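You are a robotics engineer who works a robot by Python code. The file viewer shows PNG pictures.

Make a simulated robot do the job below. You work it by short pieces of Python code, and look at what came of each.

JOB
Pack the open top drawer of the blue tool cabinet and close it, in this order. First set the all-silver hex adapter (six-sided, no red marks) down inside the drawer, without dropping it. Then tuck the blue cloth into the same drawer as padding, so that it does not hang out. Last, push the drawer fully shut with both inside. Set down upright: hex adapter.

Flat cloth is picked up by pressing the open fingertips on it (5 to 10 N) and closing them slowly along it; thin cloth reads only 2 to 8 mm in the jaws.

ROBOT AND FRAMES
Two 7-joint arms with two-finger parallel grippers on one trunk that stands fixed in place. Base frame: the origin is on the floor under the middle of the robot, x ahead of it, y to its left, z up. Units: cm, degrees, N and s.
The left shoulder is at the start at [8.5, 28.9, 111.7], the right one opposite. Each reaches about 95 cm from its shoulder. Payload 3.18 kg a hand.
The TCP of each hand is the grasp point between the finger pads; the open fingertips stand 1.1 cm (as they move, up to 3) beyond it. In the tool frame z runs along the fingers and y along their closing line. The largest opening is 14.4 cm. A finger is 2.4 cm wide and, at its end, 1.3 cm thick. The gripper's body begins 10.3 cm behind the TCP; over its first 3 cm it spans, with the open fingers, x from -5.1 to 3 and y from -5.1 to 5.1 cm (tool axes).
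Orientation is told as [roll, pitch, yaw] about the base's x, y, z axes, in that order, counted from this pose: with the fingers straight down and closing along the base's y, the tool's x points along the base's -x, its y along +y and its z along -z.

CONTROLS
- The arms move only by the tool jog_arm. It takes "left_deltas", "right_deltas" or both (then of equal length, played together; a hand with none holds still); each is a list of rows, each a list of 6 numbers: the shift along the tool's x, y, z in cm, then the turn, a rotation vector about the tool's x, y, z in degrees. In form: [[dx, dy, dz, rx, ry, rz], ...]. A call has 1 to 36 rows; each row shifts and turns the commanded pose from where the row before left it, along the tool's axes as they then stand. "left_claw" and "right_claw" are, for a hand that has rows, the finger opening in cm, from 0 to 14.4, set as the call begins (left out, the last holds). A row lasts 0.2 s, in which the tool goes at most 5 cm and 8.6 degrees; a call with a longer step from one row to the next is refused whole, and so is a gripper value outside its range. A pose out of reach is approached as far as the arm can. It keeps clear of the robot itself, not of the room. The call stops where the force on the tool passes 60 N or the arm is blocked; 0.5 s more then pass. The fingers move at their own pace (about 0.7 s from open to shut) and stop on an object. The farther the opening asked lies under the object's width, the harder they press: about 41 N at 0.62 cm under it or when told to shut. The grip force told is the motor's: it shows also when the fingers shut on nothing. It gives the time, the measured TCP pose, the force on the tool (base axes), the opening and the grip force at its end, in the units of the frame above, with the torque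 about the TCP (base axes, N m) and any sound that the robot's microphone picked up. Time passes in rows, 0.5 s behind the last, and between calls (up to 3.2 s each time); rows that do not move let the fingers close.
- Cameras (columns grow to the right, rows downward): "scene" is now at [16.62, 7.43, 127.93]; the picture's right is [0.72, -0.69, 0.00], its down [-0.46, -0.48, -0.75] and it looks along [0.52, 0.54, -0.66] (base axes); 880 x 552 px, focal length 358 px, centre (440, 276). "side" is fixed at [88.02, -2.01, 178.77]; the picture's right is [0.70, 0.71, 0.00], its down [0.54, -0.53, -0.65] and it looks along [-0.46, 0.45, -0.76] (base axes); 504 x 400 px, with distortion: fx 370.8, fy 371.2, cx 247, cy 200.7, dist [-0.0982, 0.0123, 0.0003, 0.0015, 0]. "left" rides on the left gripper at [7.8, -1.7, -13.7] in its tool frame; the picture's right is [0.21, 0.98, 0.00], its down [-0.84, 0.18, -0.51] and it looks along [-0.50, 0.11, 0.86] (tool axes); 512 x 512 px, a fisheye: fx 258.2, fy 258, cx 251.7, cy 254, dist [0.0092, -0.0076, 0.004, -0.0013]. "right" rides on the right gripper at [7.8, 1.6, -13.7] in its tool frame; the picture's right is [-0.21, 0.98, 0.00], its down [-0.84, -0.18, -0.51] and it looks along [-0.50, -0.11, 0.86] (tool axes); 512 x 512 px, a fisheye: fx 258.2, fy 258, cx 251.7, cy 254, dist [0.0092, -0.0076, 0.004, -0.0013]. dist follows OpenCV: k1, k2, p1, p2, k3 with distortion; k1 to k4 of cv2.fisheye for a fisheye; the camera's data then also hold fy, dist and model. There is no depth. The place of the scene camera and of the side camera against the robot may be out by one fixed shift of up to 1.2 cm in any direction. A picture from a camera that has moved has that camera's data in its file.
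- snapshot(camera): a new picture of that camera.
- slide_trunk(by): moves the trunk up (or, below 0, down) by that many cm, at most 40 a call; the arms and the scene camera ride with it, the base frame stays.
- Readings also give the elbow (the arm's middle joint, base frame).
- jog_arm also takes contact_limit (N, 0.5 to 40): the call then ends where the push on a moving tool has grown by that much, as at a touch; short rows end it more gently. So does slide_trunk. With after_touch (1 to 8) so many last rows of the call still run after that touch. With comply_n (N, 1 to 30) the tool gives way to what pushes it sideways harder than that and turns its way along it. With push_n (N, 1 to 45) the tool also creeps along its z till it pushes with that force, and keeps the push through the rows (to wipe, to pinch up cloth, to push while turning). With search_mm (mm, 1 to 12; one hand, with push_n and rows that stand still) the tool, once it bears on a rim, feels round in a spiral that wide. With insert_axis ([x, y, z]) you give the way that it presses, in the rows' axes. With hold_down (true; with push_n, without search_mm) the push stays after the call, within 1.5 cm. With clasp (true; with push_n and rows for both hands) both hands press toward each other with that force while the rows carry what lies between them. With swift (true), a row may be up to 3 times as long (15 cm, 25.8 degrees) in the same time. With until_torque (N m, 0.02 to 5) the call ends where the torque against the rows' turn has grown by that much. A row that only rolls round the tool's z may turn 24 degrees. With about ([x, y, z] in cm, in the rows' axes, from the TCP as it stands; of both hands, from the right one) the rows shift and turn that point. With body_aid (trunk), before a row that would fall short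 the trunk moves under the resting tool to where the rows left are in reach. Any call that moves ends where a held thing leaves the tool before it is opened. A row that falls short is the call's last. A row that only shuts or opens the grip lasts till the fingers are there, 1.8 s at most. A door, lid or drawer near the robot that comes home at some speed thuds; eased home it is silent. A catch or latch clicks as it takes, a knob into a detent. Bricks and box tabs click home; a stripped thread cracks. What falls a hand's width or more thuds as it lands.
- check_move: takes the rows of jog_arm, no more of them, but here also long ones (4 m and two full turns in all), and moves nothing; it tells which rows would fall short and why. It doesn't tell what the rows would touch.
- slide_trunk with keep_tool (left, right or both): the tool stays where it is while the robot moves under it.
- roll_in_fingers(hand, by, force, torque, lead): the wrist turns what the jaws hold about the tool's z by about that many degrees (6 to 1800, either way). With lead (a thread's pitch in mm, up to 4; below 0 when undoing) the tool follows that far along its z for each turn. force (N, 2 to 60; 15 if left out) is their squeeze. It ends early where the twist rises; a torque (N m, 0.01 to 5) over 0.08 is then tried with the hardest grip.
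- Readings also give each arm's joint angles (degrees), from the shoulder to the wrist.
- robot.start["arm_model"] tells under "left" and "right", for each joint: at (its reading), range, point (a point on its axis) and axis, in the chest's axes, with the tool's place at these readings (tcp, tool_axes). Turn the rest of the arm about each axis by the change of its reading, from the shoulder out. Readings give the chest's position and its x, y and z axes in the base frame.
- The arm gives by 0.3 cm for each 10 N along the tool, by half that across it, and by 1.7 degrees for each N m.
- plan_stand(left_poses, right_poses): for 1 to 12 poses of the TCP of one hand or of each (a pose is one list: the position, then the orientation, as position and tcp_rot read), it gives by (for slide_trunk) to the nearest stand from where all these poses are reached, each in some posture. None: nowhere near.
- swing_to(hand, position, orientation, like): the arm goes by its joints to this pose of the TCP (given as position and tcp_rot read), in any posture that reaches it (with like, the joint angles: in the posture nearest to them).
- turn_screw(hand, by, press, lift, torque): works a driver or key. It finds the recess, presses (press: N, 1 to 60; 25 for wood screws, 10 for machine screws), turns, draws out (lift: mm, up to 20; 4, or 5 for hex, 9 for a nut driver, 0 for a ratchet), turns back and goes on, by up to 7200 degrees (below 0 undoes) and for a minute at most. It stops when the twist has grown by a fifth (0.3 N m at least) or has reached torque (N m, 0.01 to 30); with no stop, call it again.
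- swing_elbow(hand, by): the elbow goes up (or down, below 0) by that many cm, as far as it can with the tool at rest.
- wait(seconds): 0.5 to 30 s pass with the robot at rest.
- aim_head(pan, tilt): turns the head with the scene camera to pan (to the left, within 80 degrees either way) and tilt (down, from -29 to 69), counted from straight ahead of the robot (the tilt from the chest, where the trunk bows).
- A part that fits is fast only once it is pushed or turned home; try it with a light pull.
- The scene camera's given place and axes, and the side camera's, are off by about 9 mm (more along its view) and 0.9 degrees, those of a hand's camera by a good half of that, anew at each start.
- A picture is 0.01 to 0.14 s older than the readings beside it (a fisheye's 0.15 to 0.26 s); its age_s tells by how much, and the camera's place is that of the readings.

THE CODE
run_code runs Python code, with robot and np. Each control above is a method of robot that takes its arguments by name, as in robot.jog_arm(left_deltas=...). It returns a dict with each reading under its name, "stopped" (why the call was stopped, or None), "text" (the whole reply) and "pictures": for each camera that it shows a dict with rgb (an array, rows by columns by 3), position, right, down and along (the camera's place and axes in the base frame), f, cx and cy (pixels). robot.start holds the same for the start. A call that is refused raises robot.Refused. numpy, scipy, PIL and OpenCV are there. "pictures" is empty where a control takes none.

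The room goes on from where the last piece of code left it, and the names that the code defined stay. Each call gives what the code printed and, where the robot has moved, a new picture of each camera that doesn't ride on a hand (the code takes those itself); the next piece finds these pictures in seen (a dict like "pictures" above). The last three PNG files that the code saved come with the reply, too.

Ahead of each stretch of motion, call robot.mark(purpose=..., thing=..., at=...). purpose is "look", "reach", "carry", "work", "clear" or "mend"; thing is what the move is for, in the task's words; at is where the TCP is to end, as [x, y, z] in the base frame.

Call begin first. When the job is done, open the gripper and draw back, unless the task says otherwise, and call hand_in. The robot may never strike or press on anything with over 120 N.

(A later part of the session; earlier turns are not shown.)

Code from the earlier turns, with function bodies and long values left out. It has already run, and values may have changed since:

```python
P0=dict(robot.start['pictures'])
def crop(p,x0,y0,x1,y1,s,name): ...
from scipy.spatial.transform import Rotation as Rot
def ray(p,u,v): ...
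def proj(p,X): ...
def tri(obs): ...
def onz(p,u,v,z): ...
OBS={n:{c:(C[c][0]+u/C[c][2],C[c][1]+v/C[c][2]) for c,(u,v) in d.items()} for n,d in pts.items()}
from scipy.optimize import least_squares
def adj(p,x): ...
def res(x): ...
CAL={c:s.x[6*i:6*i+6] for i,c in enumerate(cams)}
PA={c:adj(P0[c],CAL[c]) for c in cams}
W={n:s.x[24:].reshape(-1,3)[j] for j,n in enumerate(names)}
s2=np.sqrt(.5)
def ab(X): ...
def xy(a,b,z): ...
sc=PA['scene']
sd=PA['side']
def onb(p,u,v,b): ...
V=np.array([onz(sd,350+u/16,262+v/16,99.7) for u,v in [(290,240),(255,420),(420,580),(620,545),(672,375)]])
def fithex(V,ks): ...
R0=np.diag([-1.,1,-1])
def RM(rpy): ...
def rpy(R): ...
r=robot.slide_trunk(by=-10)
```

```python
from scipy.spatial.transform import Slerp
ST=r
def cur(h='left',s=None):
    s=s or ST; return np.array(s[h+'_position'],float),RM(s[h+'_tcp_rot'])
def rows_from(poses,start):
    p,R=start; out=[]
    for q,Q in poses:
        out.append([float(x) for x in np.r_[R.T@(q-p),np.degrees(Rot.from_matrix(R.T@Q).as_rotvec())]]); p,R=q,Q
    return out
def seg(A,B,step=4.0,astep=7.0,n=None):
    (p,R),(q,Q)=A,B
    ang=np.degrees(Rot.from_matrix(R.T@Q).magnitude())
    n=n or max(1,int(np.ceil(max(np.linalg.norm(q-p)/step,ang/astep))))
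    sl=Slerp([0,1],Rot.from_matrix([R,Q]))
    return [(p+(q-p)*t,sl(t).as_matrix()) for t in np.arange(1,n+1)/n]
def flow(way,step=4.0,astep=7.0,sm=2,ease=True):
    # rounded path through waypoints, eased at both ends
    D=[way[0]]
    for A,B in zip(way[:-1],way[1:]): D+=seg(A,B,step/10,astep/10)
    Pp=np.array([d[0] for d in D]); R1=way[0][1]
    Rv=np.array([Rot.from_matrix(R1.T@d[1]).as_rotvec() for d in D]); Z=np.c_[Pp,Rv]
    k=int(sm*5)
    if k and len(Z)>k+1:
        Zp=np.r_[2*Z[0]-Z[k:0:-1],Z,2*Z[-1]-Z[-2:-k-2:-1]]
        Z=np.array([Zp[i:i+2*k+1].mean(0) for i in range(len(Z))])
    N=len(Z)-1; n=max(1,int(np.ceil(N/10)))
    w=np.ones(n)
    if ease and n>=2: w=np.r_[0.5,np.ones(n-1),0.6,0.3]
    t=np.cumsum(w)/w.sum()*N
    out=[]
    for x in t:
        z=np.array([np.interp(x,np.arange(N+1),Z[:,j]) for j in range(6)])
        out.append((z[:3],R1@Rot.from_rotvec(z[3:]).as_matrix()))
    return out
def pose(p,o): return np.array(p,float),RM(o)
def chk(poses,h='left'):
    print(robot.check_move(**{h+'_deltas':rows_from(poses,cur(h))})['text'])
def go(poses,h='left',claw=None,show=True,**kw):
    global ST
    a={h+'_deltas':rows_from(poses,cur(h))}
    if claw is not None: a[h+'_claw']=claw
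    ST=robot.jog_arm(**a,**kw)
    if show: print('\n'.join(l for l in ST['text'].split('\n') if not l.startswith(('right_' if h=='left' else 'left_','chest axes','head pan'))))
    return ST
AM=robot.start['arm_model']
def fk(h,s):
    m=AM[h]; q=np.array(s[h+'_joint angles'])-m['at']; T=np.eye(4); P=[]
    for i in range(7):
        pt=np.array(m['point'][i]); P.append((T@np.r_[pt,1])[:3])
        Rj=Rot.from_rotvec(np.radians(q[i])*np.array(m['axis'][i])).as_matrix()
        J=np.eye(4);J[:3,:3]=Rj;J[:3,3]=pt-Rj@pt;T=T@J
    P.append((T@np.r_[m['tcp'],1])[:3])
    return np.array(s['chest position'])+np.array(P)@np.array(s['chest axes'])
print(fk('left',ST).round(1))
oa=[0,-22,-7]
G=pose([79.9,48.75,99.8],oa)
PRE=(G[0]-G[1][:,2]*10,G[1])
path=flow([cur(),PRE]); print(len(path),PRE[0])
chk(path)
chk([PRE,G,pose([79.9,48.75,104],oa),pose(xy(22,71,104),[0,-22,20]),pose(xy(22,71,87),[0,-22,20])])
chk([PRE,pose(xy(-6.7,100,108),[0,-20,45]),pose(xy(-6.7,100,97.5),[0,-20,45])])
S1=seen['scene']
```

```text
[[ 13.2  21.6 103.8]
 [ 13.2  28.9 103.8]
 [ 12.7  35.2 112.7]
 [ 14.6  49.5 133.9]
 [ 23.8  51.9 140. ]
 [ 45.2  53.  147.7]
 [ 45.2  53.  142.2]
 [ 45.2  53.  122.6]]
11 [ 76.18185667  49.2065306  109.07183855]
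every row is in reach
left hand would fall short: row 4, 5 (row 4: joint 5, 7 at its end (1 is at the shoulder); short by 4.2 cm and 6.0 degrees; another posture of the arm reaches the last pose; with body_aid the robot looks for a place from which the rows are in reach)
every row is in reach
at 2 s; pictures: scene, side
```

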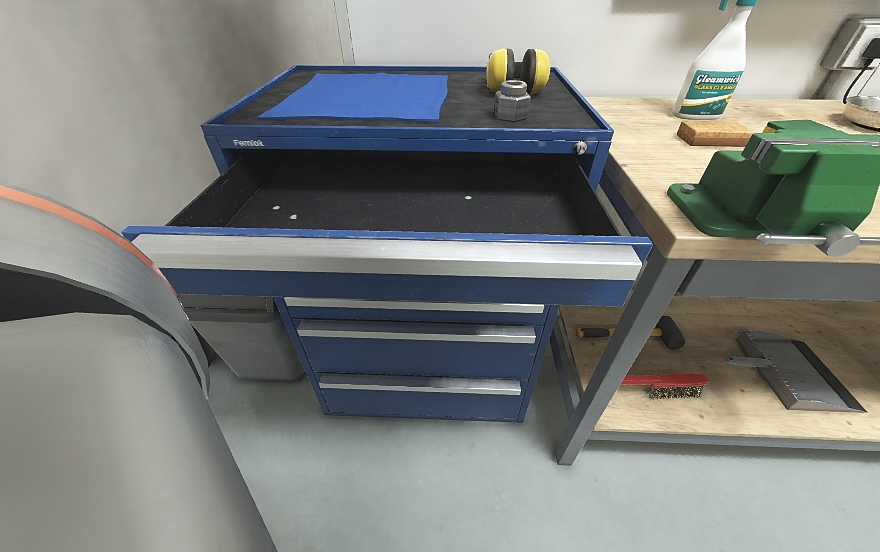

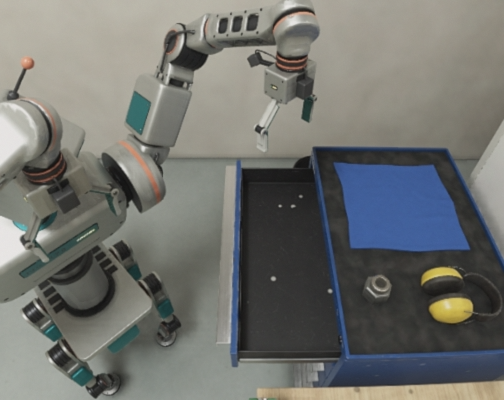

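```python
def ck(poses,h='left'):
    return robot.check_move(**{h+'_deltas':rows_from(poses,cur(h))})['text'][:200]
for pit in [-15,-22]:
  o=[0,pit,-7]; G=pose([79.9,48.75,99.8],o); PRE=(G[0]-G[1][:,2]*10,G[1])
  for yw in [-20,-7,5]:
    for a in [22,12]:
      print(pit,yw,a,ck([PRE,G,pose([79.9,48.75,104],o),pose(xy(a,72,104),[0,pit,yw]),pose(xy(a,72,87),[0,pit,yw])]))
```

```text
-15 -20 22 every row is in reach
-15 -20 12 every row is in reach
-15 -7 22 left hand would fall short: row 5 (row 5: joint 1, 7 at its end (1 is at the shoulder); short by 6.4 cm and 0.0 degrees; another posture of the arm reaches the last pose; with body_aid the robot looks
-15 -7 12 left hand would fall short: row 5 (row 5: joint 1, 7 at its end (1 is at the shoulder); short by 4.4 cm and 1.0 degrees; another posture of the arm reaches the last pose; with body_aid the robot looks
-15 5 22 left hand would fall short: row 5 (row 5: joint 1, 7 at its end (1 is at the shoulder); short by 10.4 cm and 0.0 degrees; another posture of the arm reaches the last pose; with body_aid the robot look
-15 5 12 left hand would fall short: row 5 (row 5: joint 1, 7 at its end (1 is at the shoulder); short by 10.2 cm and 0.0 degrees; another posture of the arm reaches the last pose; with body_aid the robot look
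-22 -20 22 left hand would fall short: row 5 (row 5: joint 2, 7 at its end (1 is at the shoulder); short by 2.2 cm and 1.0 degrees; another posture of the arm reaches the last pose; with body_aid the robot looks
-22 -20 12 every row is in reach
-22 -7 22 left hand would fall short: row 5 (row 5: joint 1, 7 at its end (1 is at the shoulder); short by 10.8 cm and 1.0 degrees; another posture of the arm reaches the last pose; with body_aid the robot look
-22 -7 12 left hand would fall short: row 5 (row 5: joint 1, 7 at its end (1 is at the shoulder); short by 9.7 cm and 0.0 degrees; another posture of the arm reaches the last pose; with body_aid the robot looks
-22 5 22 left hand would fall short: row 5 (row 5: joint 1, 7 at its end (1 is at the shoulder); short by 13.9 cm and 0.0 degrees; another posture of the arm reaches the last pose; with body_aid the robot look
-22 5 12 left hand would fall short: row 5 (row 5: joint 1, 7 at its end (1 is at the shoulder); short by 13.9 cm and 0.0 degrees; another posture of the arm reaches the last pose; with body_aid the robot look
at 2 s; pictures: scene, side
```

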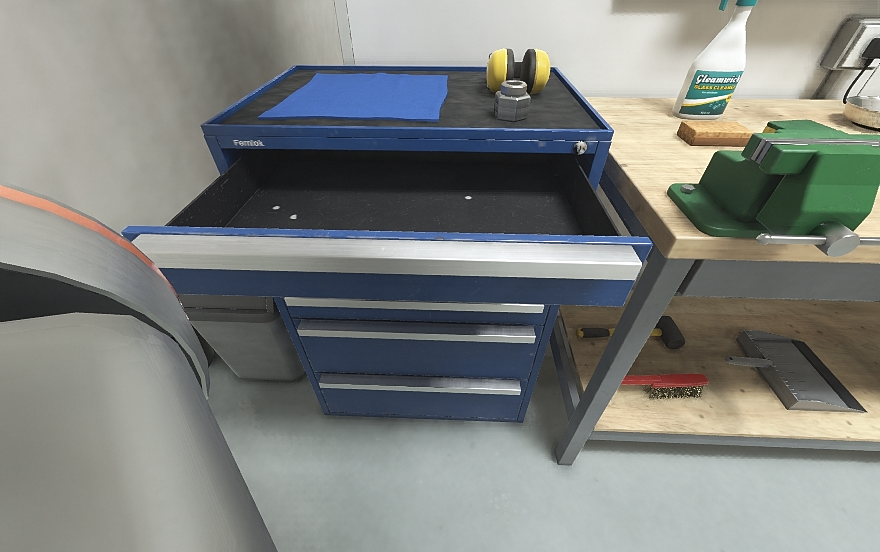

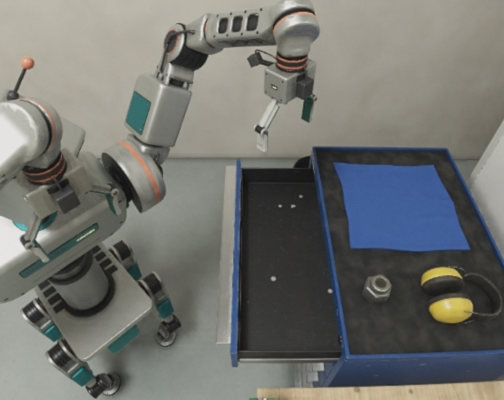

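```python
for pit in [-15,-18]:
  o=[0,pit,-7]; G=pose([80.0,48.75,99.8],o); PRE=(G[0]-G[1][:,2]*10,G[1])
  for yw in [-25,-35,-45]:
      print(pit,yw,ck([PRE,G,pose([80,48.75,104],o),pose(xy(21,70.5,104),[0,pit,yw]),pose(xy(21,70.5,86),[0,pit,yw]),pose(xy(21,70.5,106),[0,pit,yw]),pose(xy(-6.7,100,107),[0,-20,45]),pose(xy(-6.7,100,97.5),[0,-20,45])]))
```

```text
-15 -25 every row is in reach
-15 -35 every row is in reach
-15 -45 every row is in reach
-18 -25 every row is in reach
-18 -35 every row is in reach
-18 -45 every row is in reach
at 2 s; pictures: scene, side
```

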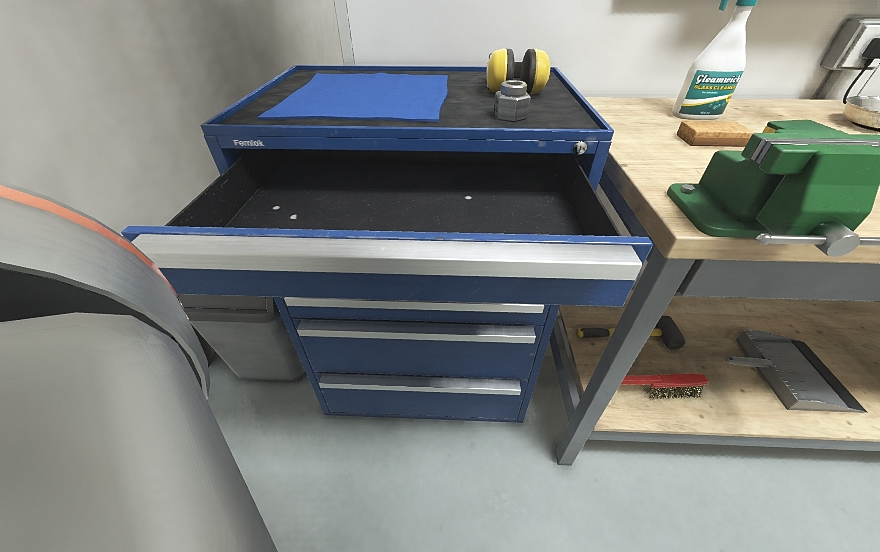

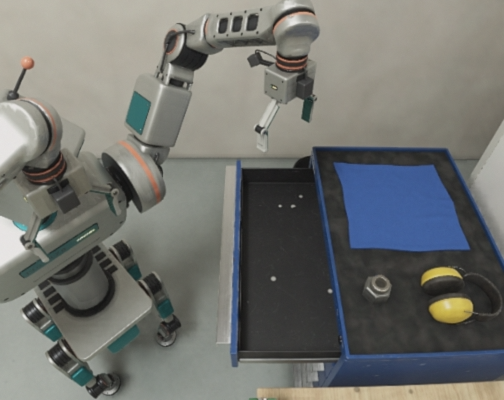

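```python
oa=[0,-18,-7]; G=pose([80.0,48.75,99.8],oa); PRE=(G[0]-G[1][:,2]*9,G[1])
robot.mark(purpose="reach",thing="hex adapter",at=[80.0,48.75,99.8])
go(flow([cur(),PRE]),claw=9.5)
L1=robot.snapshot(camera='left')['pictures']['left']
crop(L1,0,0,512,512,2,'a.png')
print(fk('left',ST).round(1))
```

```text
time_s: 4.5
left_position: [77.4, 49.2, 108.42]
left_tcp_rot: [-0.1, -17.8, -6.9]
left_force: [-0.4, 0.5, -0.7]
left_moment: [0.0, 0.02, -0.02]
left_finger_gap: 9.48
left_finger_force: 0.1
left_joint angles: [-21.6, 145.0, 41.2, 47.4, -80.5, 100.2, 142.8]
left_elbow: [37.16, 47.68, 123.87]
left joints allow a turn about the tool's z of: [310.0, -30.0]
trunk travel left (down, up): [-12.3, 24.6]
chest position: [11.46, 0.04, 104.63]
[[ 13.3  21.6 103.8]
 [ 13.3  28.9 103.8]
 [ 19.7  35.2 110.1]
 [ 37.   48.1 123.9]
 [ 47.2  50.5 127.9]
 [ 69.6  50.2 132.3]
 [ 71.3  50.  127. ]
 [ 77.3  49.2 108.4]]
at 5 s; pictures: scene, side, a.png
```

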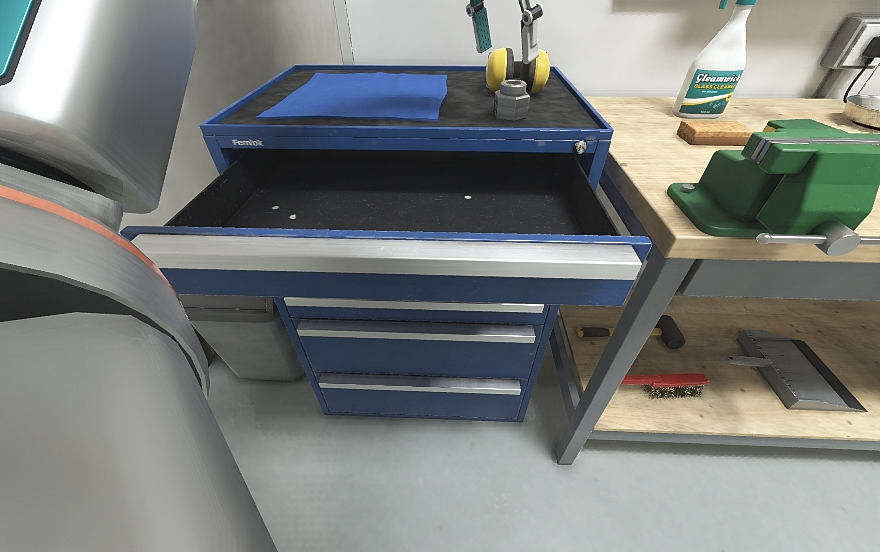

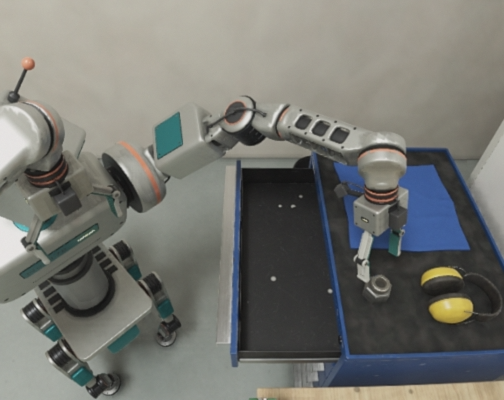

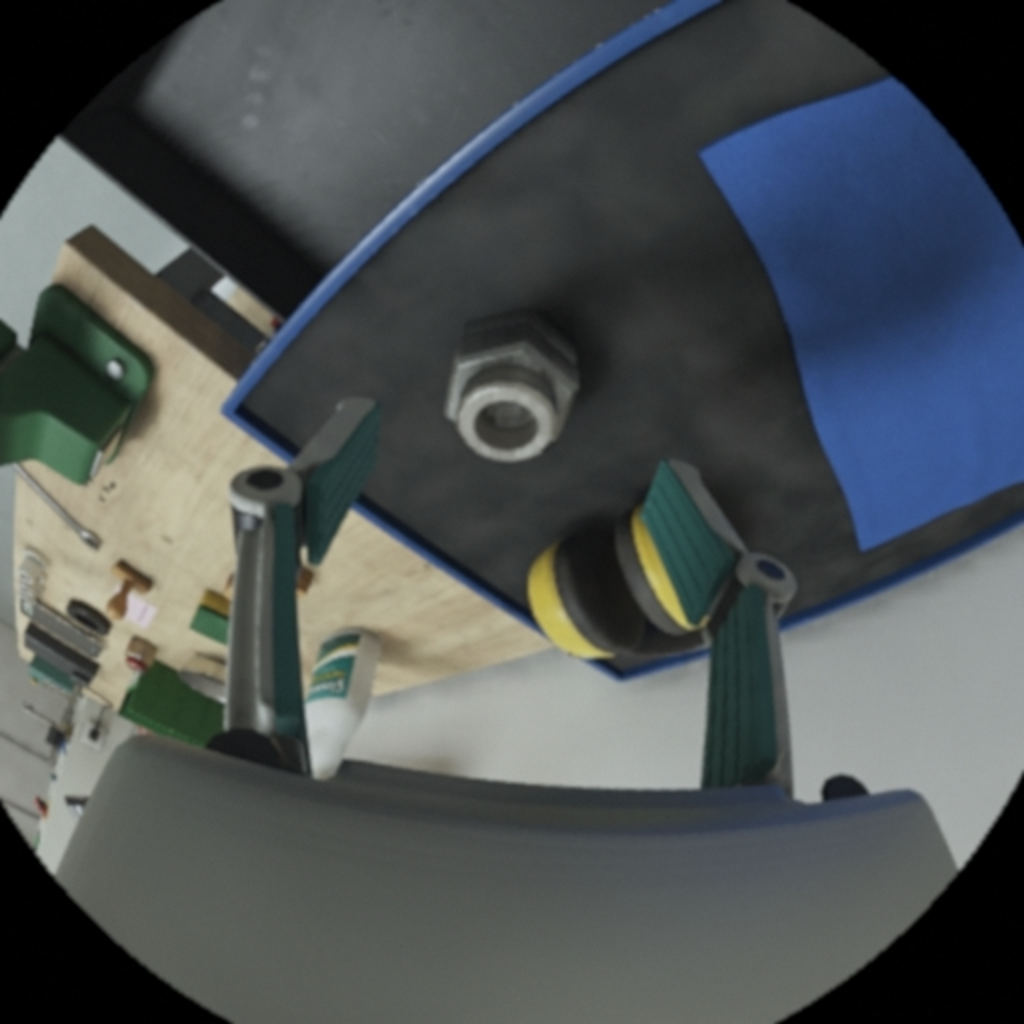

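```python
def adjl(p,x):
    # correction in the camera's own axes
    B=np.array([p['right'],p['down'],p['along']]).T
    return adj(p,np.r_[B@x[:3],B@x[3:]])
VIEWS={'scene':(P0['scene'],0),'side':(P0['side'],1),'left':(P0['left'],2),'right':(P0['right'],3),'L1':(L1,2),'S1':(seen['scene'],0)}
for n,uv in dict(clFR=(698,154),clBR=(863,550),tFR=(224,410),tBR=(622,680),ad=(505,419)).items(): OBS[n]['L1']=(uv[0]/2,uv[1]/2)
for n,uv in dict(clFL=(258,116),clFR=(439,119),clBR=(447.5,75),clBL=(316,73.5),tFL=(201,125),tFR=(613,130),d1=(275.5,208),d2=(293,217),d4=(468,197.5),fR=(652,240)).items(): OBS[n]['S1']=uv
def BA():
    global CAL,W
    names=list(OBS); X0=np.array([tri([(VIEWS[c][0],*uv) for c,uv in OBS[n].items()])[0] for n in names])
    def res(x):
        cs={c:adjl(p,x[6*i:6*i+6]) for c,(p,i) in VIEWS.items()}; X=x[24:].reshape(-1,3); r=[]
        for j,n in enumerate(names):
            for c,uv in OBS[n].items(): r+=list((proj(cs[c],X[j])-uv)/0.6)
        for i in range(4):
            s=(0.8,0.55) if i<2 else (0.3,0.3)
            r+=list(x[6*i:6*i+3]/s[0])+list(x[6*i+3:6*i+6]/s[1])
        return np.array(r)
    s=least_squares(res,np.r_[np.zeros(24),X0.ravel()],loss='soft_l1')
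    CAL=s.x[:24].reshape(4,6); print(CAL.round(2),s.cost)
    W={n:s.x[24:].reshape(-1,3)[j] for j,n in enumerate(names)}
    for n in W: print(n,W[n].round(2),ab(W[n]))
BA()
l1=adjl(L1,CAL[2])
crop(L1,205,140,305,240,9,'a.png')
for z in (99.5,100): 
    V=np.array([onz(l1,u/2,v/2,z) for u,v in [(574,388),(523,340),(458,356),(446,412)]]); print(V,fithex(V,range(4)))
V=np.array([onz(l1,u/2,v/2,96.2) for u,v in [(572,345),(527,308),(467,321)]]); print(V,fithex(V,range(3)))
for uv in [(380,403),(660,461)]: print(onz(l1,uv[0]/2,uv[1]/2,106))
```

```text
[[-0.02  1.47  0.68  0.07 -0.68 -0.49]
 [-0.28 -0.36  1.35  0.28 -0.16  0.23]
 [-0.29  0.17  0.06 -0.05 -0.46 -0.02]
 [ 0.42 -0.14  0.14  0.47 -0.03 -0.56]] 29.99822590588522
clFL [45.3  78.34 96.7 ] [-23.36  87.42  96.7 ]
clFR [67.95 55.21 96.74] [ 9.01 87.09 96.74]
clBR [91.34 77.59 96.67] [  9.72 119.45  96.67]
clBL [ 68.75 100.75  96.67] [-22.63 119.85  96.67]
tFL [36.28 79.01 97.17] [-30.21  81.52  97.17]
tFR [83.93 31.28 97.18] [37.23 81.46 97.18]
tBR [115.79  63.34  97.09] [ 37.09 126.66  97.09]
tBL [ 68.54 111.21  97.03] [-30.17 127.11  97.03]
d1 [40.63 69.34 83.91] [-20.31  77.76  83.91]
d2 [41.54 64.25 83.91] [-16.06  74.8   83.91]
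d3 [38.48 61.23 84.  ] [-16.09  70.51  84.  ]
d4 [69.02 48.16 83.88] [14.75 82.86 83.88]
d5 [55.23 39.77 84.09] [10.93 67.17 84.09]
fL [20.54 59.78 93.4 ] [-27.75  56.8   93.4 ]
fR [65.1  15.44 93.15] [35.11 56.95 93.15]
hL [18.95 55.54 92.42] [-25.87  52.67  92.42]
hR [60.44 14.41 93.01] [32.55 52.93 93.01]
ad [ 79.42  48.52 101.78] [ 21.84  90.47 101.78]
[[78.95 51.48 99.5 ]
 [76.75 48.93 99.5 ]
 [77.88 46.15 99.5 ]
 [81.11 45.62 99.5 ]] (array([ 79.95,  48.52,   3.16, 110.55]), np.float64(0.02260893559764127))
[[ 78.61  51.41 100.  ]
 [ 76.46  48.93 100.  ]
 [ 77.56  46.22 100.  ]
 [ 80.72  45.7  100.  ]] (array([ 79.59,  48.53,   3.08, 110.54]), np.float64(0.022506465853178993))
[[78.57 51.44 96.2 ]
 [76.79 48.99 96.2 ]
 [77.82 46.12 96.2 ]] (array([ 79.76,  48.56,   3.08, 111.93]), np.float64(0.0051415031553584695))
[ 75.84  44.46 106.  ]
[ 77.07  54.02 106.  ]
at 5 s; pictures: a.png
```

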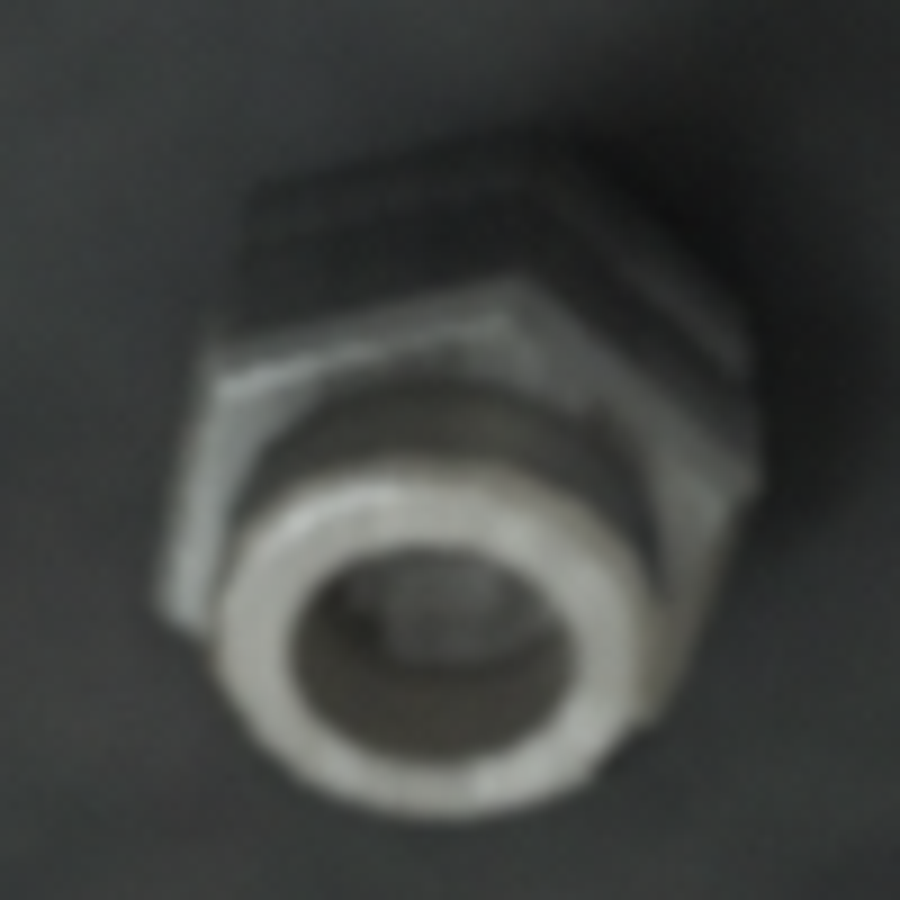

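```python
oa=[0,-18,-9]; G=pose([79.15,48.6,99.9],oa)
robot.mark(purpose="reach",thing="hex adapter",at=[79.15,48.6,99.9])
go(flow([cur(),G],step=2.5))
if not ST['stopped']:
    go([cur()]*3,claw=4.3)
L2=robot.snapshot(camera='left')['pictures']['left']
crop(L2,0,0,512,512,2,'a.png')
```

```text
time_s: 6.3
left_position: [78.98, 48.46, 99.89]
left_tcp_rot: [-0.1, -18.4, -9.2]
left_force: [0.0, 0.6, 0.8]
left_moment: [0.0, -0.03, 0.02]
left_finger_gap: 9.48
left_finger_force: 0.1
left_joint angles: [-30.6, 140.7, 46.4, 54.7, -82.1, 88.5, 150.0]
left_elbow: [37.63, 50.23, 120.46]
left joints allow a turn about the tool's z of: [320.0, -20.0]
trunk travel left (down, up): [-12.3, 24.6]
chest position: [10.89, -0.1, 105.15]
time_s: 7.7
left_position: [79.15, 48.52, 99.6]
left_tcp_rot: [0.0, -18.1, -9.1]
left_force: [-0.8, 1.4, 1.9]
left_mean force: [0.34, 0.87, 0.54]
left_moment: [-0.06, 0.06, -0.05]
left_finger_gap: 5.53
left_finger_force: 40.7
left_joint angles: [-30.5, 140.7, 46.4, 54.6, -82.0, 88.6, 149.7]
left_elbow: [37.88, 50.12, 120.16]
left joints allow a turn about the tool's z of: [320.0, -20.0]
trunk travel left (down, up): [-12.9, 24.0]
chest position: [11.15, -0.04, 105.04]
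at 8 s; pictures: scene, side, a.png
```

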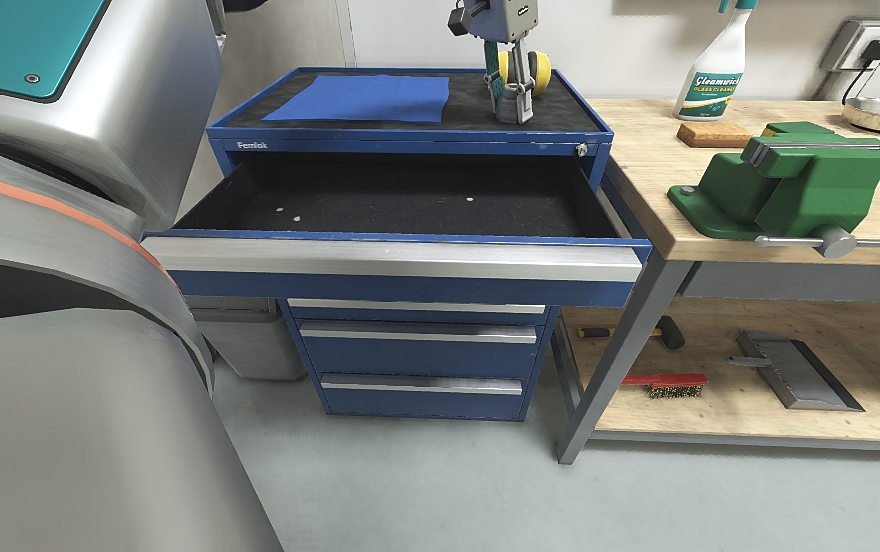

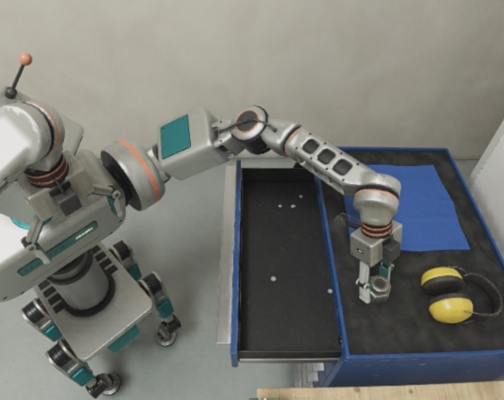

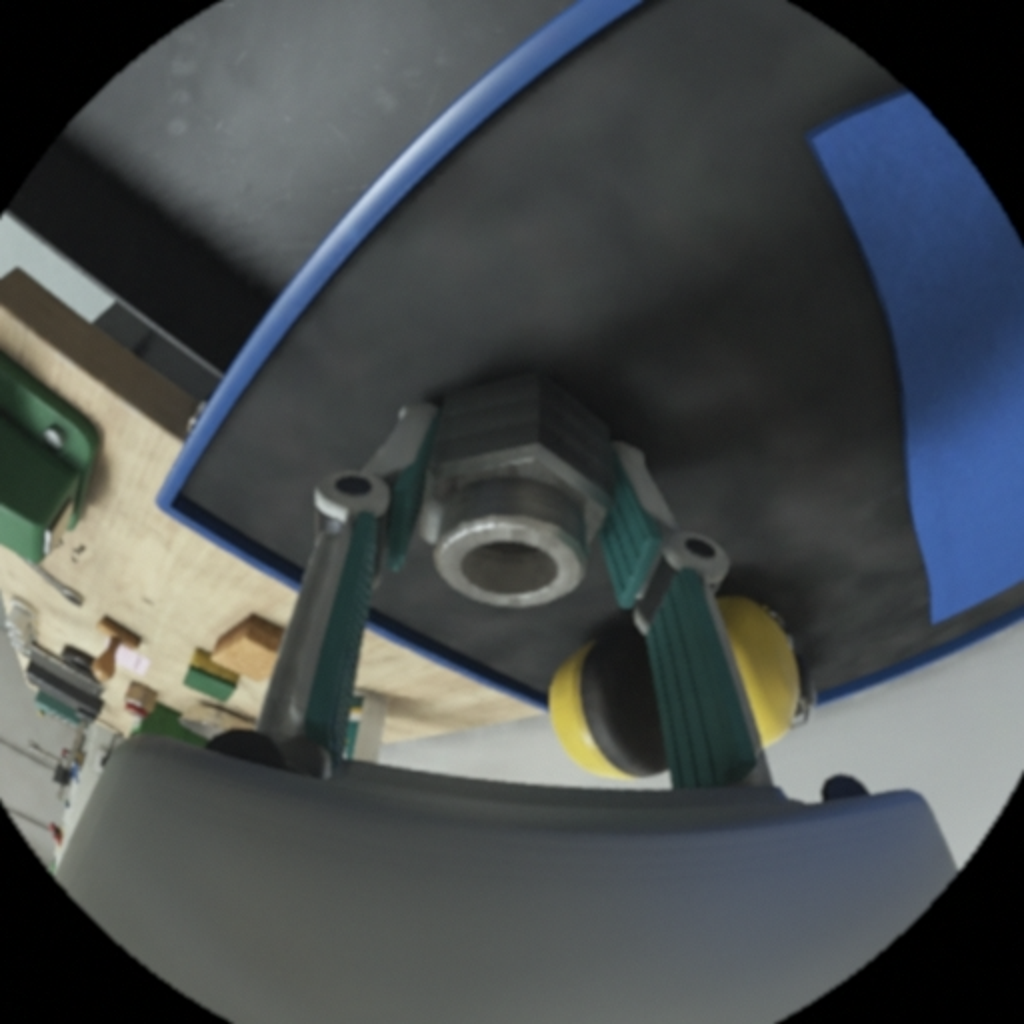

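```python
p,R=cur(); ob=[0,-18.1,-28]
tgt=xy(21,69.7,87.1)
robot.mark(purpose="carry",thing="hex adapter",at=[float(x) for x in tgt])
path=flow([(p,R),(p+[0,0,6],R),pose(xy(21,69.7,104),ob),pose(xy(21,69.7,89),ob)],step=3.2,sm=1.6)
print(len(path)); print(np.array([ab(q) for q,_ in path]))
t=ck(path); print(t)
if t.startswith('every'):
    go(path)
    print(fk('left',ST).round(1))
    L3=robot.snapshot(camera='left')['pictures']['left']
    crop(L3,0,0,512,512,2,'a.png')
```

```text
16
[[ 21.66  90.28 101.04]
 [ 21.66  90.18 103.81]
 [ 21.61  88.88 105.28]
 [ 21.53  86.21 105.28]
 [ 21.44  83.33 105.06]
 [ 21.34  80.45 104.84]
 [ 21.25  77.57 104.61]
 [ 21.16  74.69 104.39]
 [ 21.07  71.84 104.14]
 [ 21.01  70.04 102.91]
 [ 21.    69.7  100.32]
 [ 21.    69.7   97.42]
 [ 21.    69.7   94.52]
 [ 21.    69.7   91.61]
 [ 21.    69.7   89.87]
 [ 21.    69.7   89.  ]]
every row is in reach
time_s: 11.5
left_position: [64.03, 34.62, 88.74]
left_tcp_rot: [-0.2, -17.8, -27.8]
left_force: [0.3, 0.1, -9.7]
left_moment: [0.02, 0.09, -0.01]
left_finger_gap: 5.53
left_finger_force: 40.6
left_joint angles: [-35.3, 118.3, 66.9, 109.0, -105.5, 85.8, 172.4]
left_elbow: [30.94, 59.63, 112.41]
left joints allow a turn about the tool's z of: [340.0, 0.0]
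trunk travel left (down, up): [-12.3, 24.6]
chest position: [11.75, 0.01, 104.27]
[[ 13.6  21.6 103.4]
 [ 13.6  28.9 103.4]
 [ 18.   38.5 106. ]
 [ 31.3  59.6 112.3]
 [ 41.1  54.2 113. ]
 [ 57.4  38.2 112.7]
 [ 58.9  37.4 107.5]
 [ 64.1  34.6  88.8]]
at 12 s; pictures: scene, side, a.png
```

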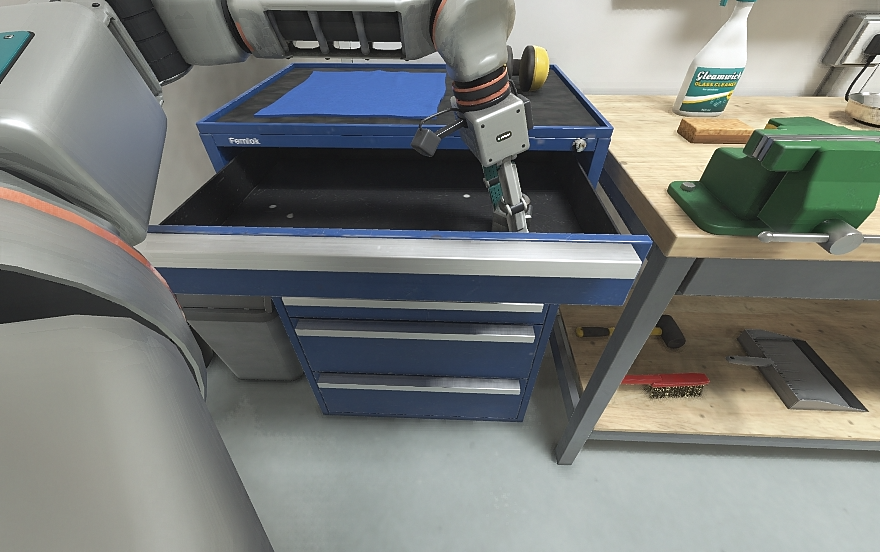

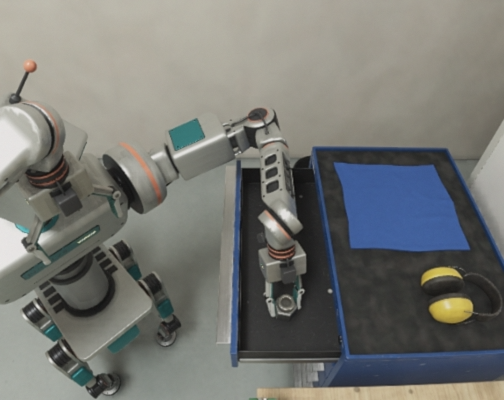

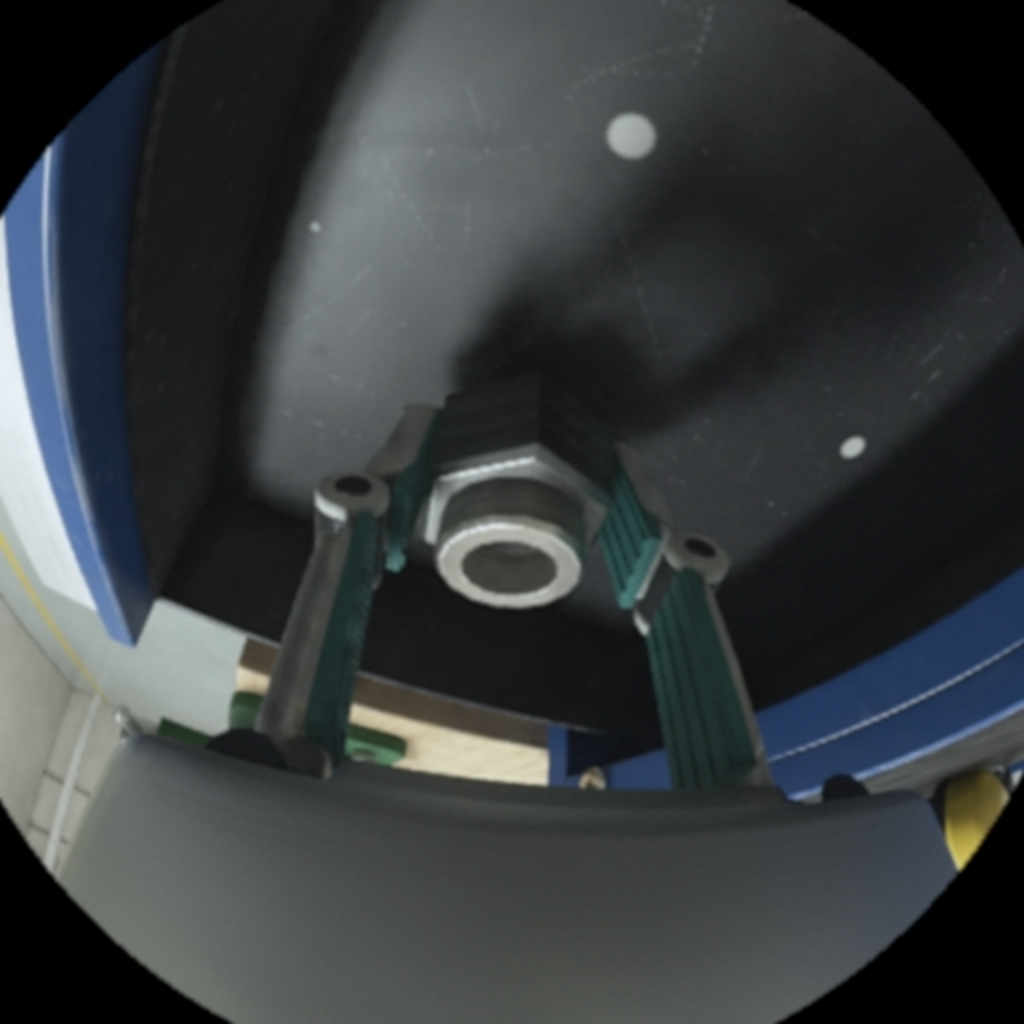

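```python
p,R=cur()
path=seg((p,R),pose([p[0],p[1],86.2],[0,-18.1,-30]),step=0.3)
print(ck(path))
go(path,contact_limit=7)
print(ST['stopped'])
```

```text
every row is in reach
time_s: 13.8
left_position: [64.05, 34.32, 87.25]
left_tcp_rot: [0.0, -18.4, -29.4]
left_force: [-0.5, -0.6, -3.7]
left_moment: [0.0, 0.15, 0.01]
left_finger_gap: 5.53
left_finger_force: 40.7
left_joint angles: [-36.4, 117.9, 65.9, 109.9, -105.7, 82.9, 172.4]
left_elbow: [31.45, 59.71, 111.94]
left joints allow a turn about the tool's z of: [340.0, 0.0]
trunk travel left (down, up): [-12.2, 24.8]
chest position: [11.64, 0.04, 104.21]
stopped in row 9 (left hand): the force on the tool changed by as much as was asked; the commanded pose now lies on the row's line, as far along as the tool got
stopped in row 9 (left hand): the force on the tool changed by as much as was asked; the commanded pose now lies on the row's line, as far along as the tool got
at 14 s; pictures: scene, side
```

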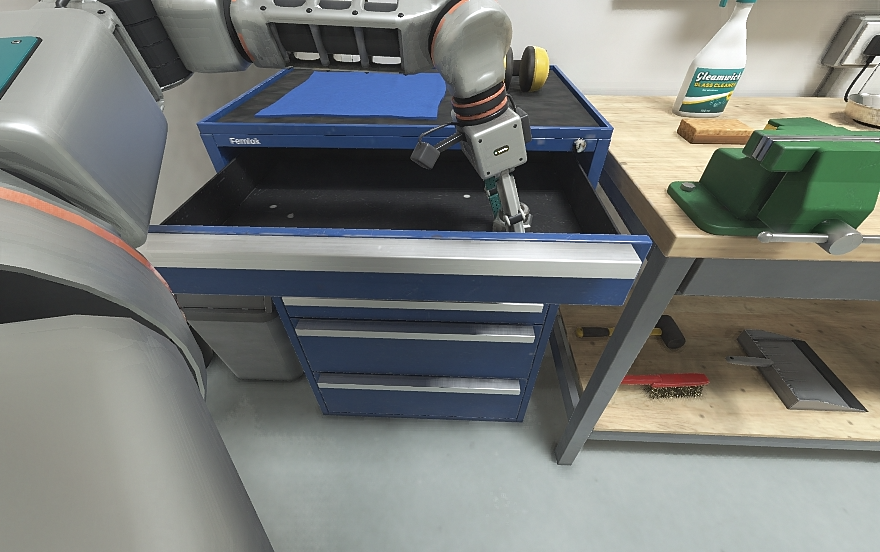

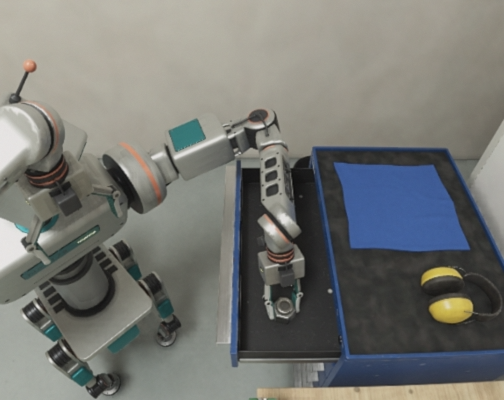

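```python
p,R=cur()
robot.mark(purpose="clear",thing="hex adapter",at=[float(p[0]),float(p[1]),102.0])
path=[(p,R)]*3+flow([(p,R),(p+[0,0,14.5],R)],step=3.5)
t=ck(path);print(t)
if t.startswith('every'):
    go(path,claw=9.0)
    L4=robot.snapshot(camera='left')['pictures']['left']
    crop(L4,0,0,512,512,2,'a.png')
    for b,pit in [(103,-25),(103,-20),(101,-18),(101,-15),(99,-15),(99,-12),(99,-8),(97,-10),(97,-5),(95,-5),(95,0)]:
        print(b,pit,ck([pose(xy(-6.8,b-1,104),[0,pit,42]),pose(xy(-6.8,b,98),[0,pit,42])]))
```

```text
every row is in reach
time_s: 17.3
left_position: [64.09, 34.17, 101.8]
left_tcp_rot: [0.0, -18.4, -29.8]
left_force: [0.6, -0.5, -0.2]
left_moment: [0.02, 0.01, 0.01]
left_finger_gap: 8.96
left_finger_force: 0.1
left_joint angles: [-19.7, 123.8, 66.5, 99.7, -98.0, 99.5, 160.2]
left_elbow: [30.73, 57.36, 118.0]
left joints allow a turn about the tool's z of: [330.0, -10.0]
trunk travel left (down, up): [-12.1, 24.8]
chest position: [11.95, 0.02, 103.72]
103 -25 every row is in reach
103 -20 every row is in reach
101 -18 every row is in reach
101 -15 every row is in reach
99 -15 every row is in reach
99 -12 every row is in reach
99 -8 every row is in reach
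97 -10 every row is in reach
97 -5 every row is in reach
95 -5 every row is in reach
95 0 every row is in reach
at 17 s; pictures: scene, side, a.png
```

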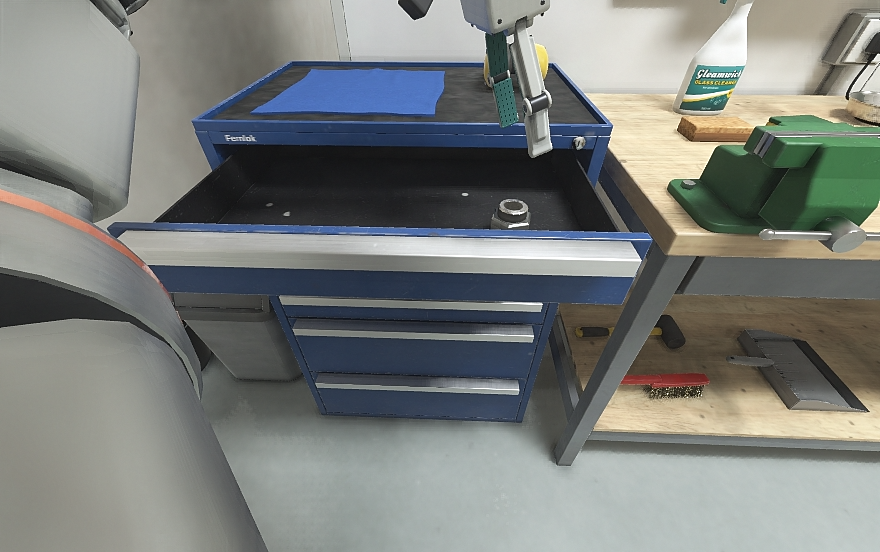

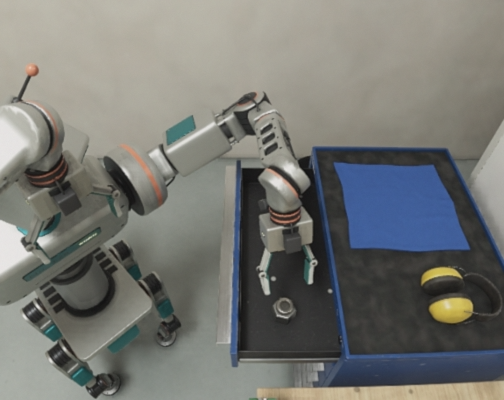

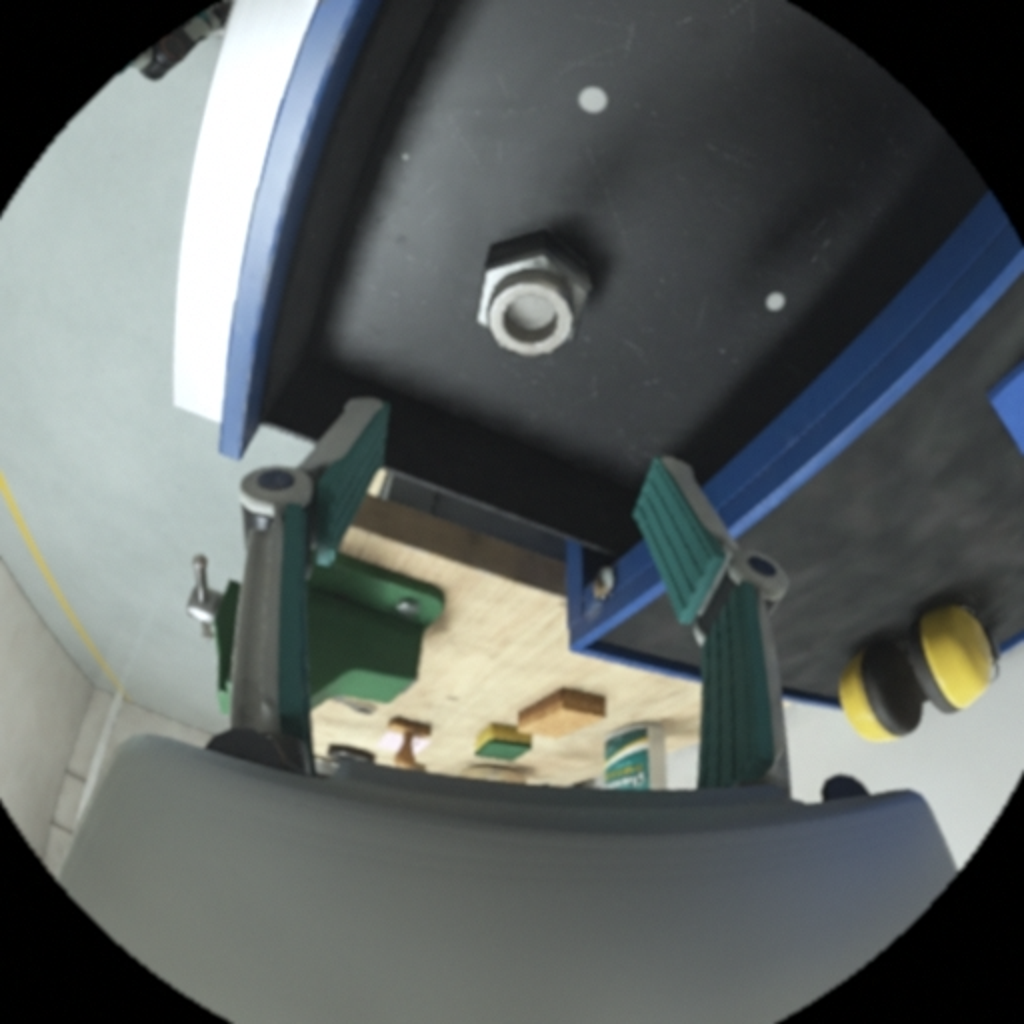

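```python
for yw in [42,30]:
  oc=[0,-15,yw]
  base=[pose(xy(-6.8,98.5,103),oc),pose(xy(-6.8,99.5,98.5),oc),pose(xy(-6.8,97,106),[0,-22,yw]),pose(xy(-7,90,120),[0,-25,25]),pose(xy(-10,78,126),[0,-20,0])]
  print(yw,ck(base))
  for y2,pit in [(-35,-15),(-35,0),(-15,0),(0,0),(20,0),(45,0)]:
    print('  ',y2,pit,ck(base+[pose(xy(-12,70,118),[0,pit,y2]),pose(xy(-12,70,110),[0,pit,y2]),pose(xy(7,70,89),[0,pit,y2])]))
```

```text
42 every row is in reach
   -35 -15 every row is in reach
   -35 0 every row is in reach
   -15 0 every row is in reach
   0 0 every row is in reach
   20 0 left hand would fall short: row 8 (row 8: joint 1, 7 at its end (1 is at the shoulder); short by 5.4 cm and 0.0 degrees; another posture of the arm reaches the last pose; with body_aid the robot looks
   45 0 left hand would fall short: row 8 (row 8: joint 6, 7 at its end (1 is at the shoulder); short by 22.1 cm and 0.0 degrees; another posture of the arm reaches the last pose; with body_aid the robot look
30 every row is in reach
   -35 -15 every row is in reach
   -35 0 every row is in reach
   -15 0 every row is in reach
   0 0 every row is in reach
   20 0 left hand would fall short: row 8 (row 8: joint 1, 7 at its end (1 is at the shoulder); short by 5.3 cm and 0.0 degrees; another posture of the arm reaches the last pose; with body_aid the robot looks
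   45 0 left hand would fall short: row 8 (row 8: joint 6, 7 at its end (1 is at the shoulder); short by 22.1 cm and 0.0 degrees; another posture of the arm reaches the last pose; with body_aid the robot look
at 17 s; pictures: scene, side
```

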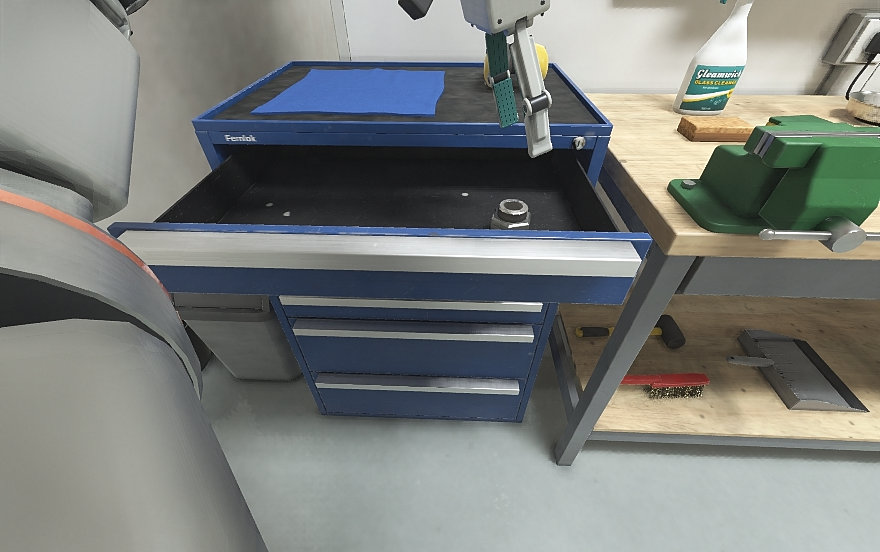

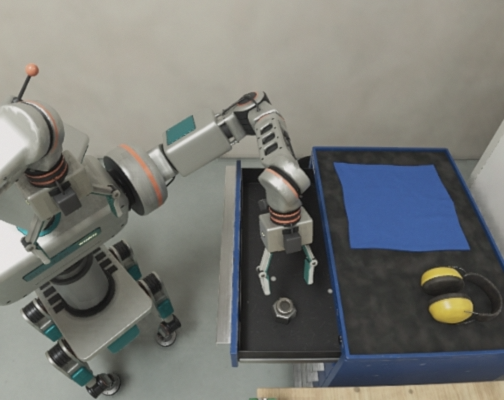

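```python
oc=[0,-15,42]
T=xy(-6.8,100,99.1)
robot.mark(purpose="reach",thing="blue cloth",at=[float(x) for x in T])
Rc=RM(oc)
path=flow([cur(),pose(xy(6,84,108),[0,-17,8]),(T-Rc[:,2]*6.5,Rc),(T-Rc[:,2]*1.6,Rc)],step=4.2,astep=7.5,sm=1.6)
t=ck(path);print(len(path),t)
if t.startswith('every'):
    go(path)
    if not ST['stopped']:
        p,R=cur()
        go(seg((p,R),(p+Rc[:,2]*3.0,Rc),step=0.3),contact_limit=4)
    L5=robot.snapshot(camera='left')['pictures']['left']
    crop(L5,0,0,512,512,2,'a.png')
```

```text
14 every row is in reach
time_s: 20.5
left_position: [65.77, 75.45, 100.91]
left_tcp_rot: [0.0, -15.1, 42.2]
left_force: [0.6, 0.1, -1.7]
left_moment: [0.04, 0.04, -0.01]
left_finger_gap: 9.01
left_finger_force: 0.0
left_joint angles: [-24.7, 122.9, 50.0, 45.0, -113.2, 107.9, 169.1]
left_elbow: [30.81, 57.84, 116.69]
left joints allow a turn about the tool's z of: [340.0, 0.0]
trunk travel left (down, up): [-12.3, 24.6]
chest position: [11.34, 0.12, 104.66]
time_s: 22.8
left_position: [66.06, 75.67, 99.28]
left_tcp_rot: [-0.1, -15.2, 42.1]
left_force: [-0.1, 0.6, 2.0]
left_moment: [0.01, -0.02, 0.0]
left_finger_gap: 9.01
left_finger_force: 0.1
left_joint angles: [-26.1, 122.0, 50.2, 45.9, -112.1, 105.4, 170.7]
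left_elbow: [30.6, 58.69, 116.26]
left joints allow a turn about the tool's z of: [340.0, 0.0]
trunk travel left (down, up): [-12.5, 24.4]
chest position: [11.31, 0.09, 104.66]
stopped in row 9 (left hand): the force on the tool changed by as much as was asked; the commanded pose now lies on the row's line, as far along as the tool got
at 23 s; pictures: scene, side, a.png
```

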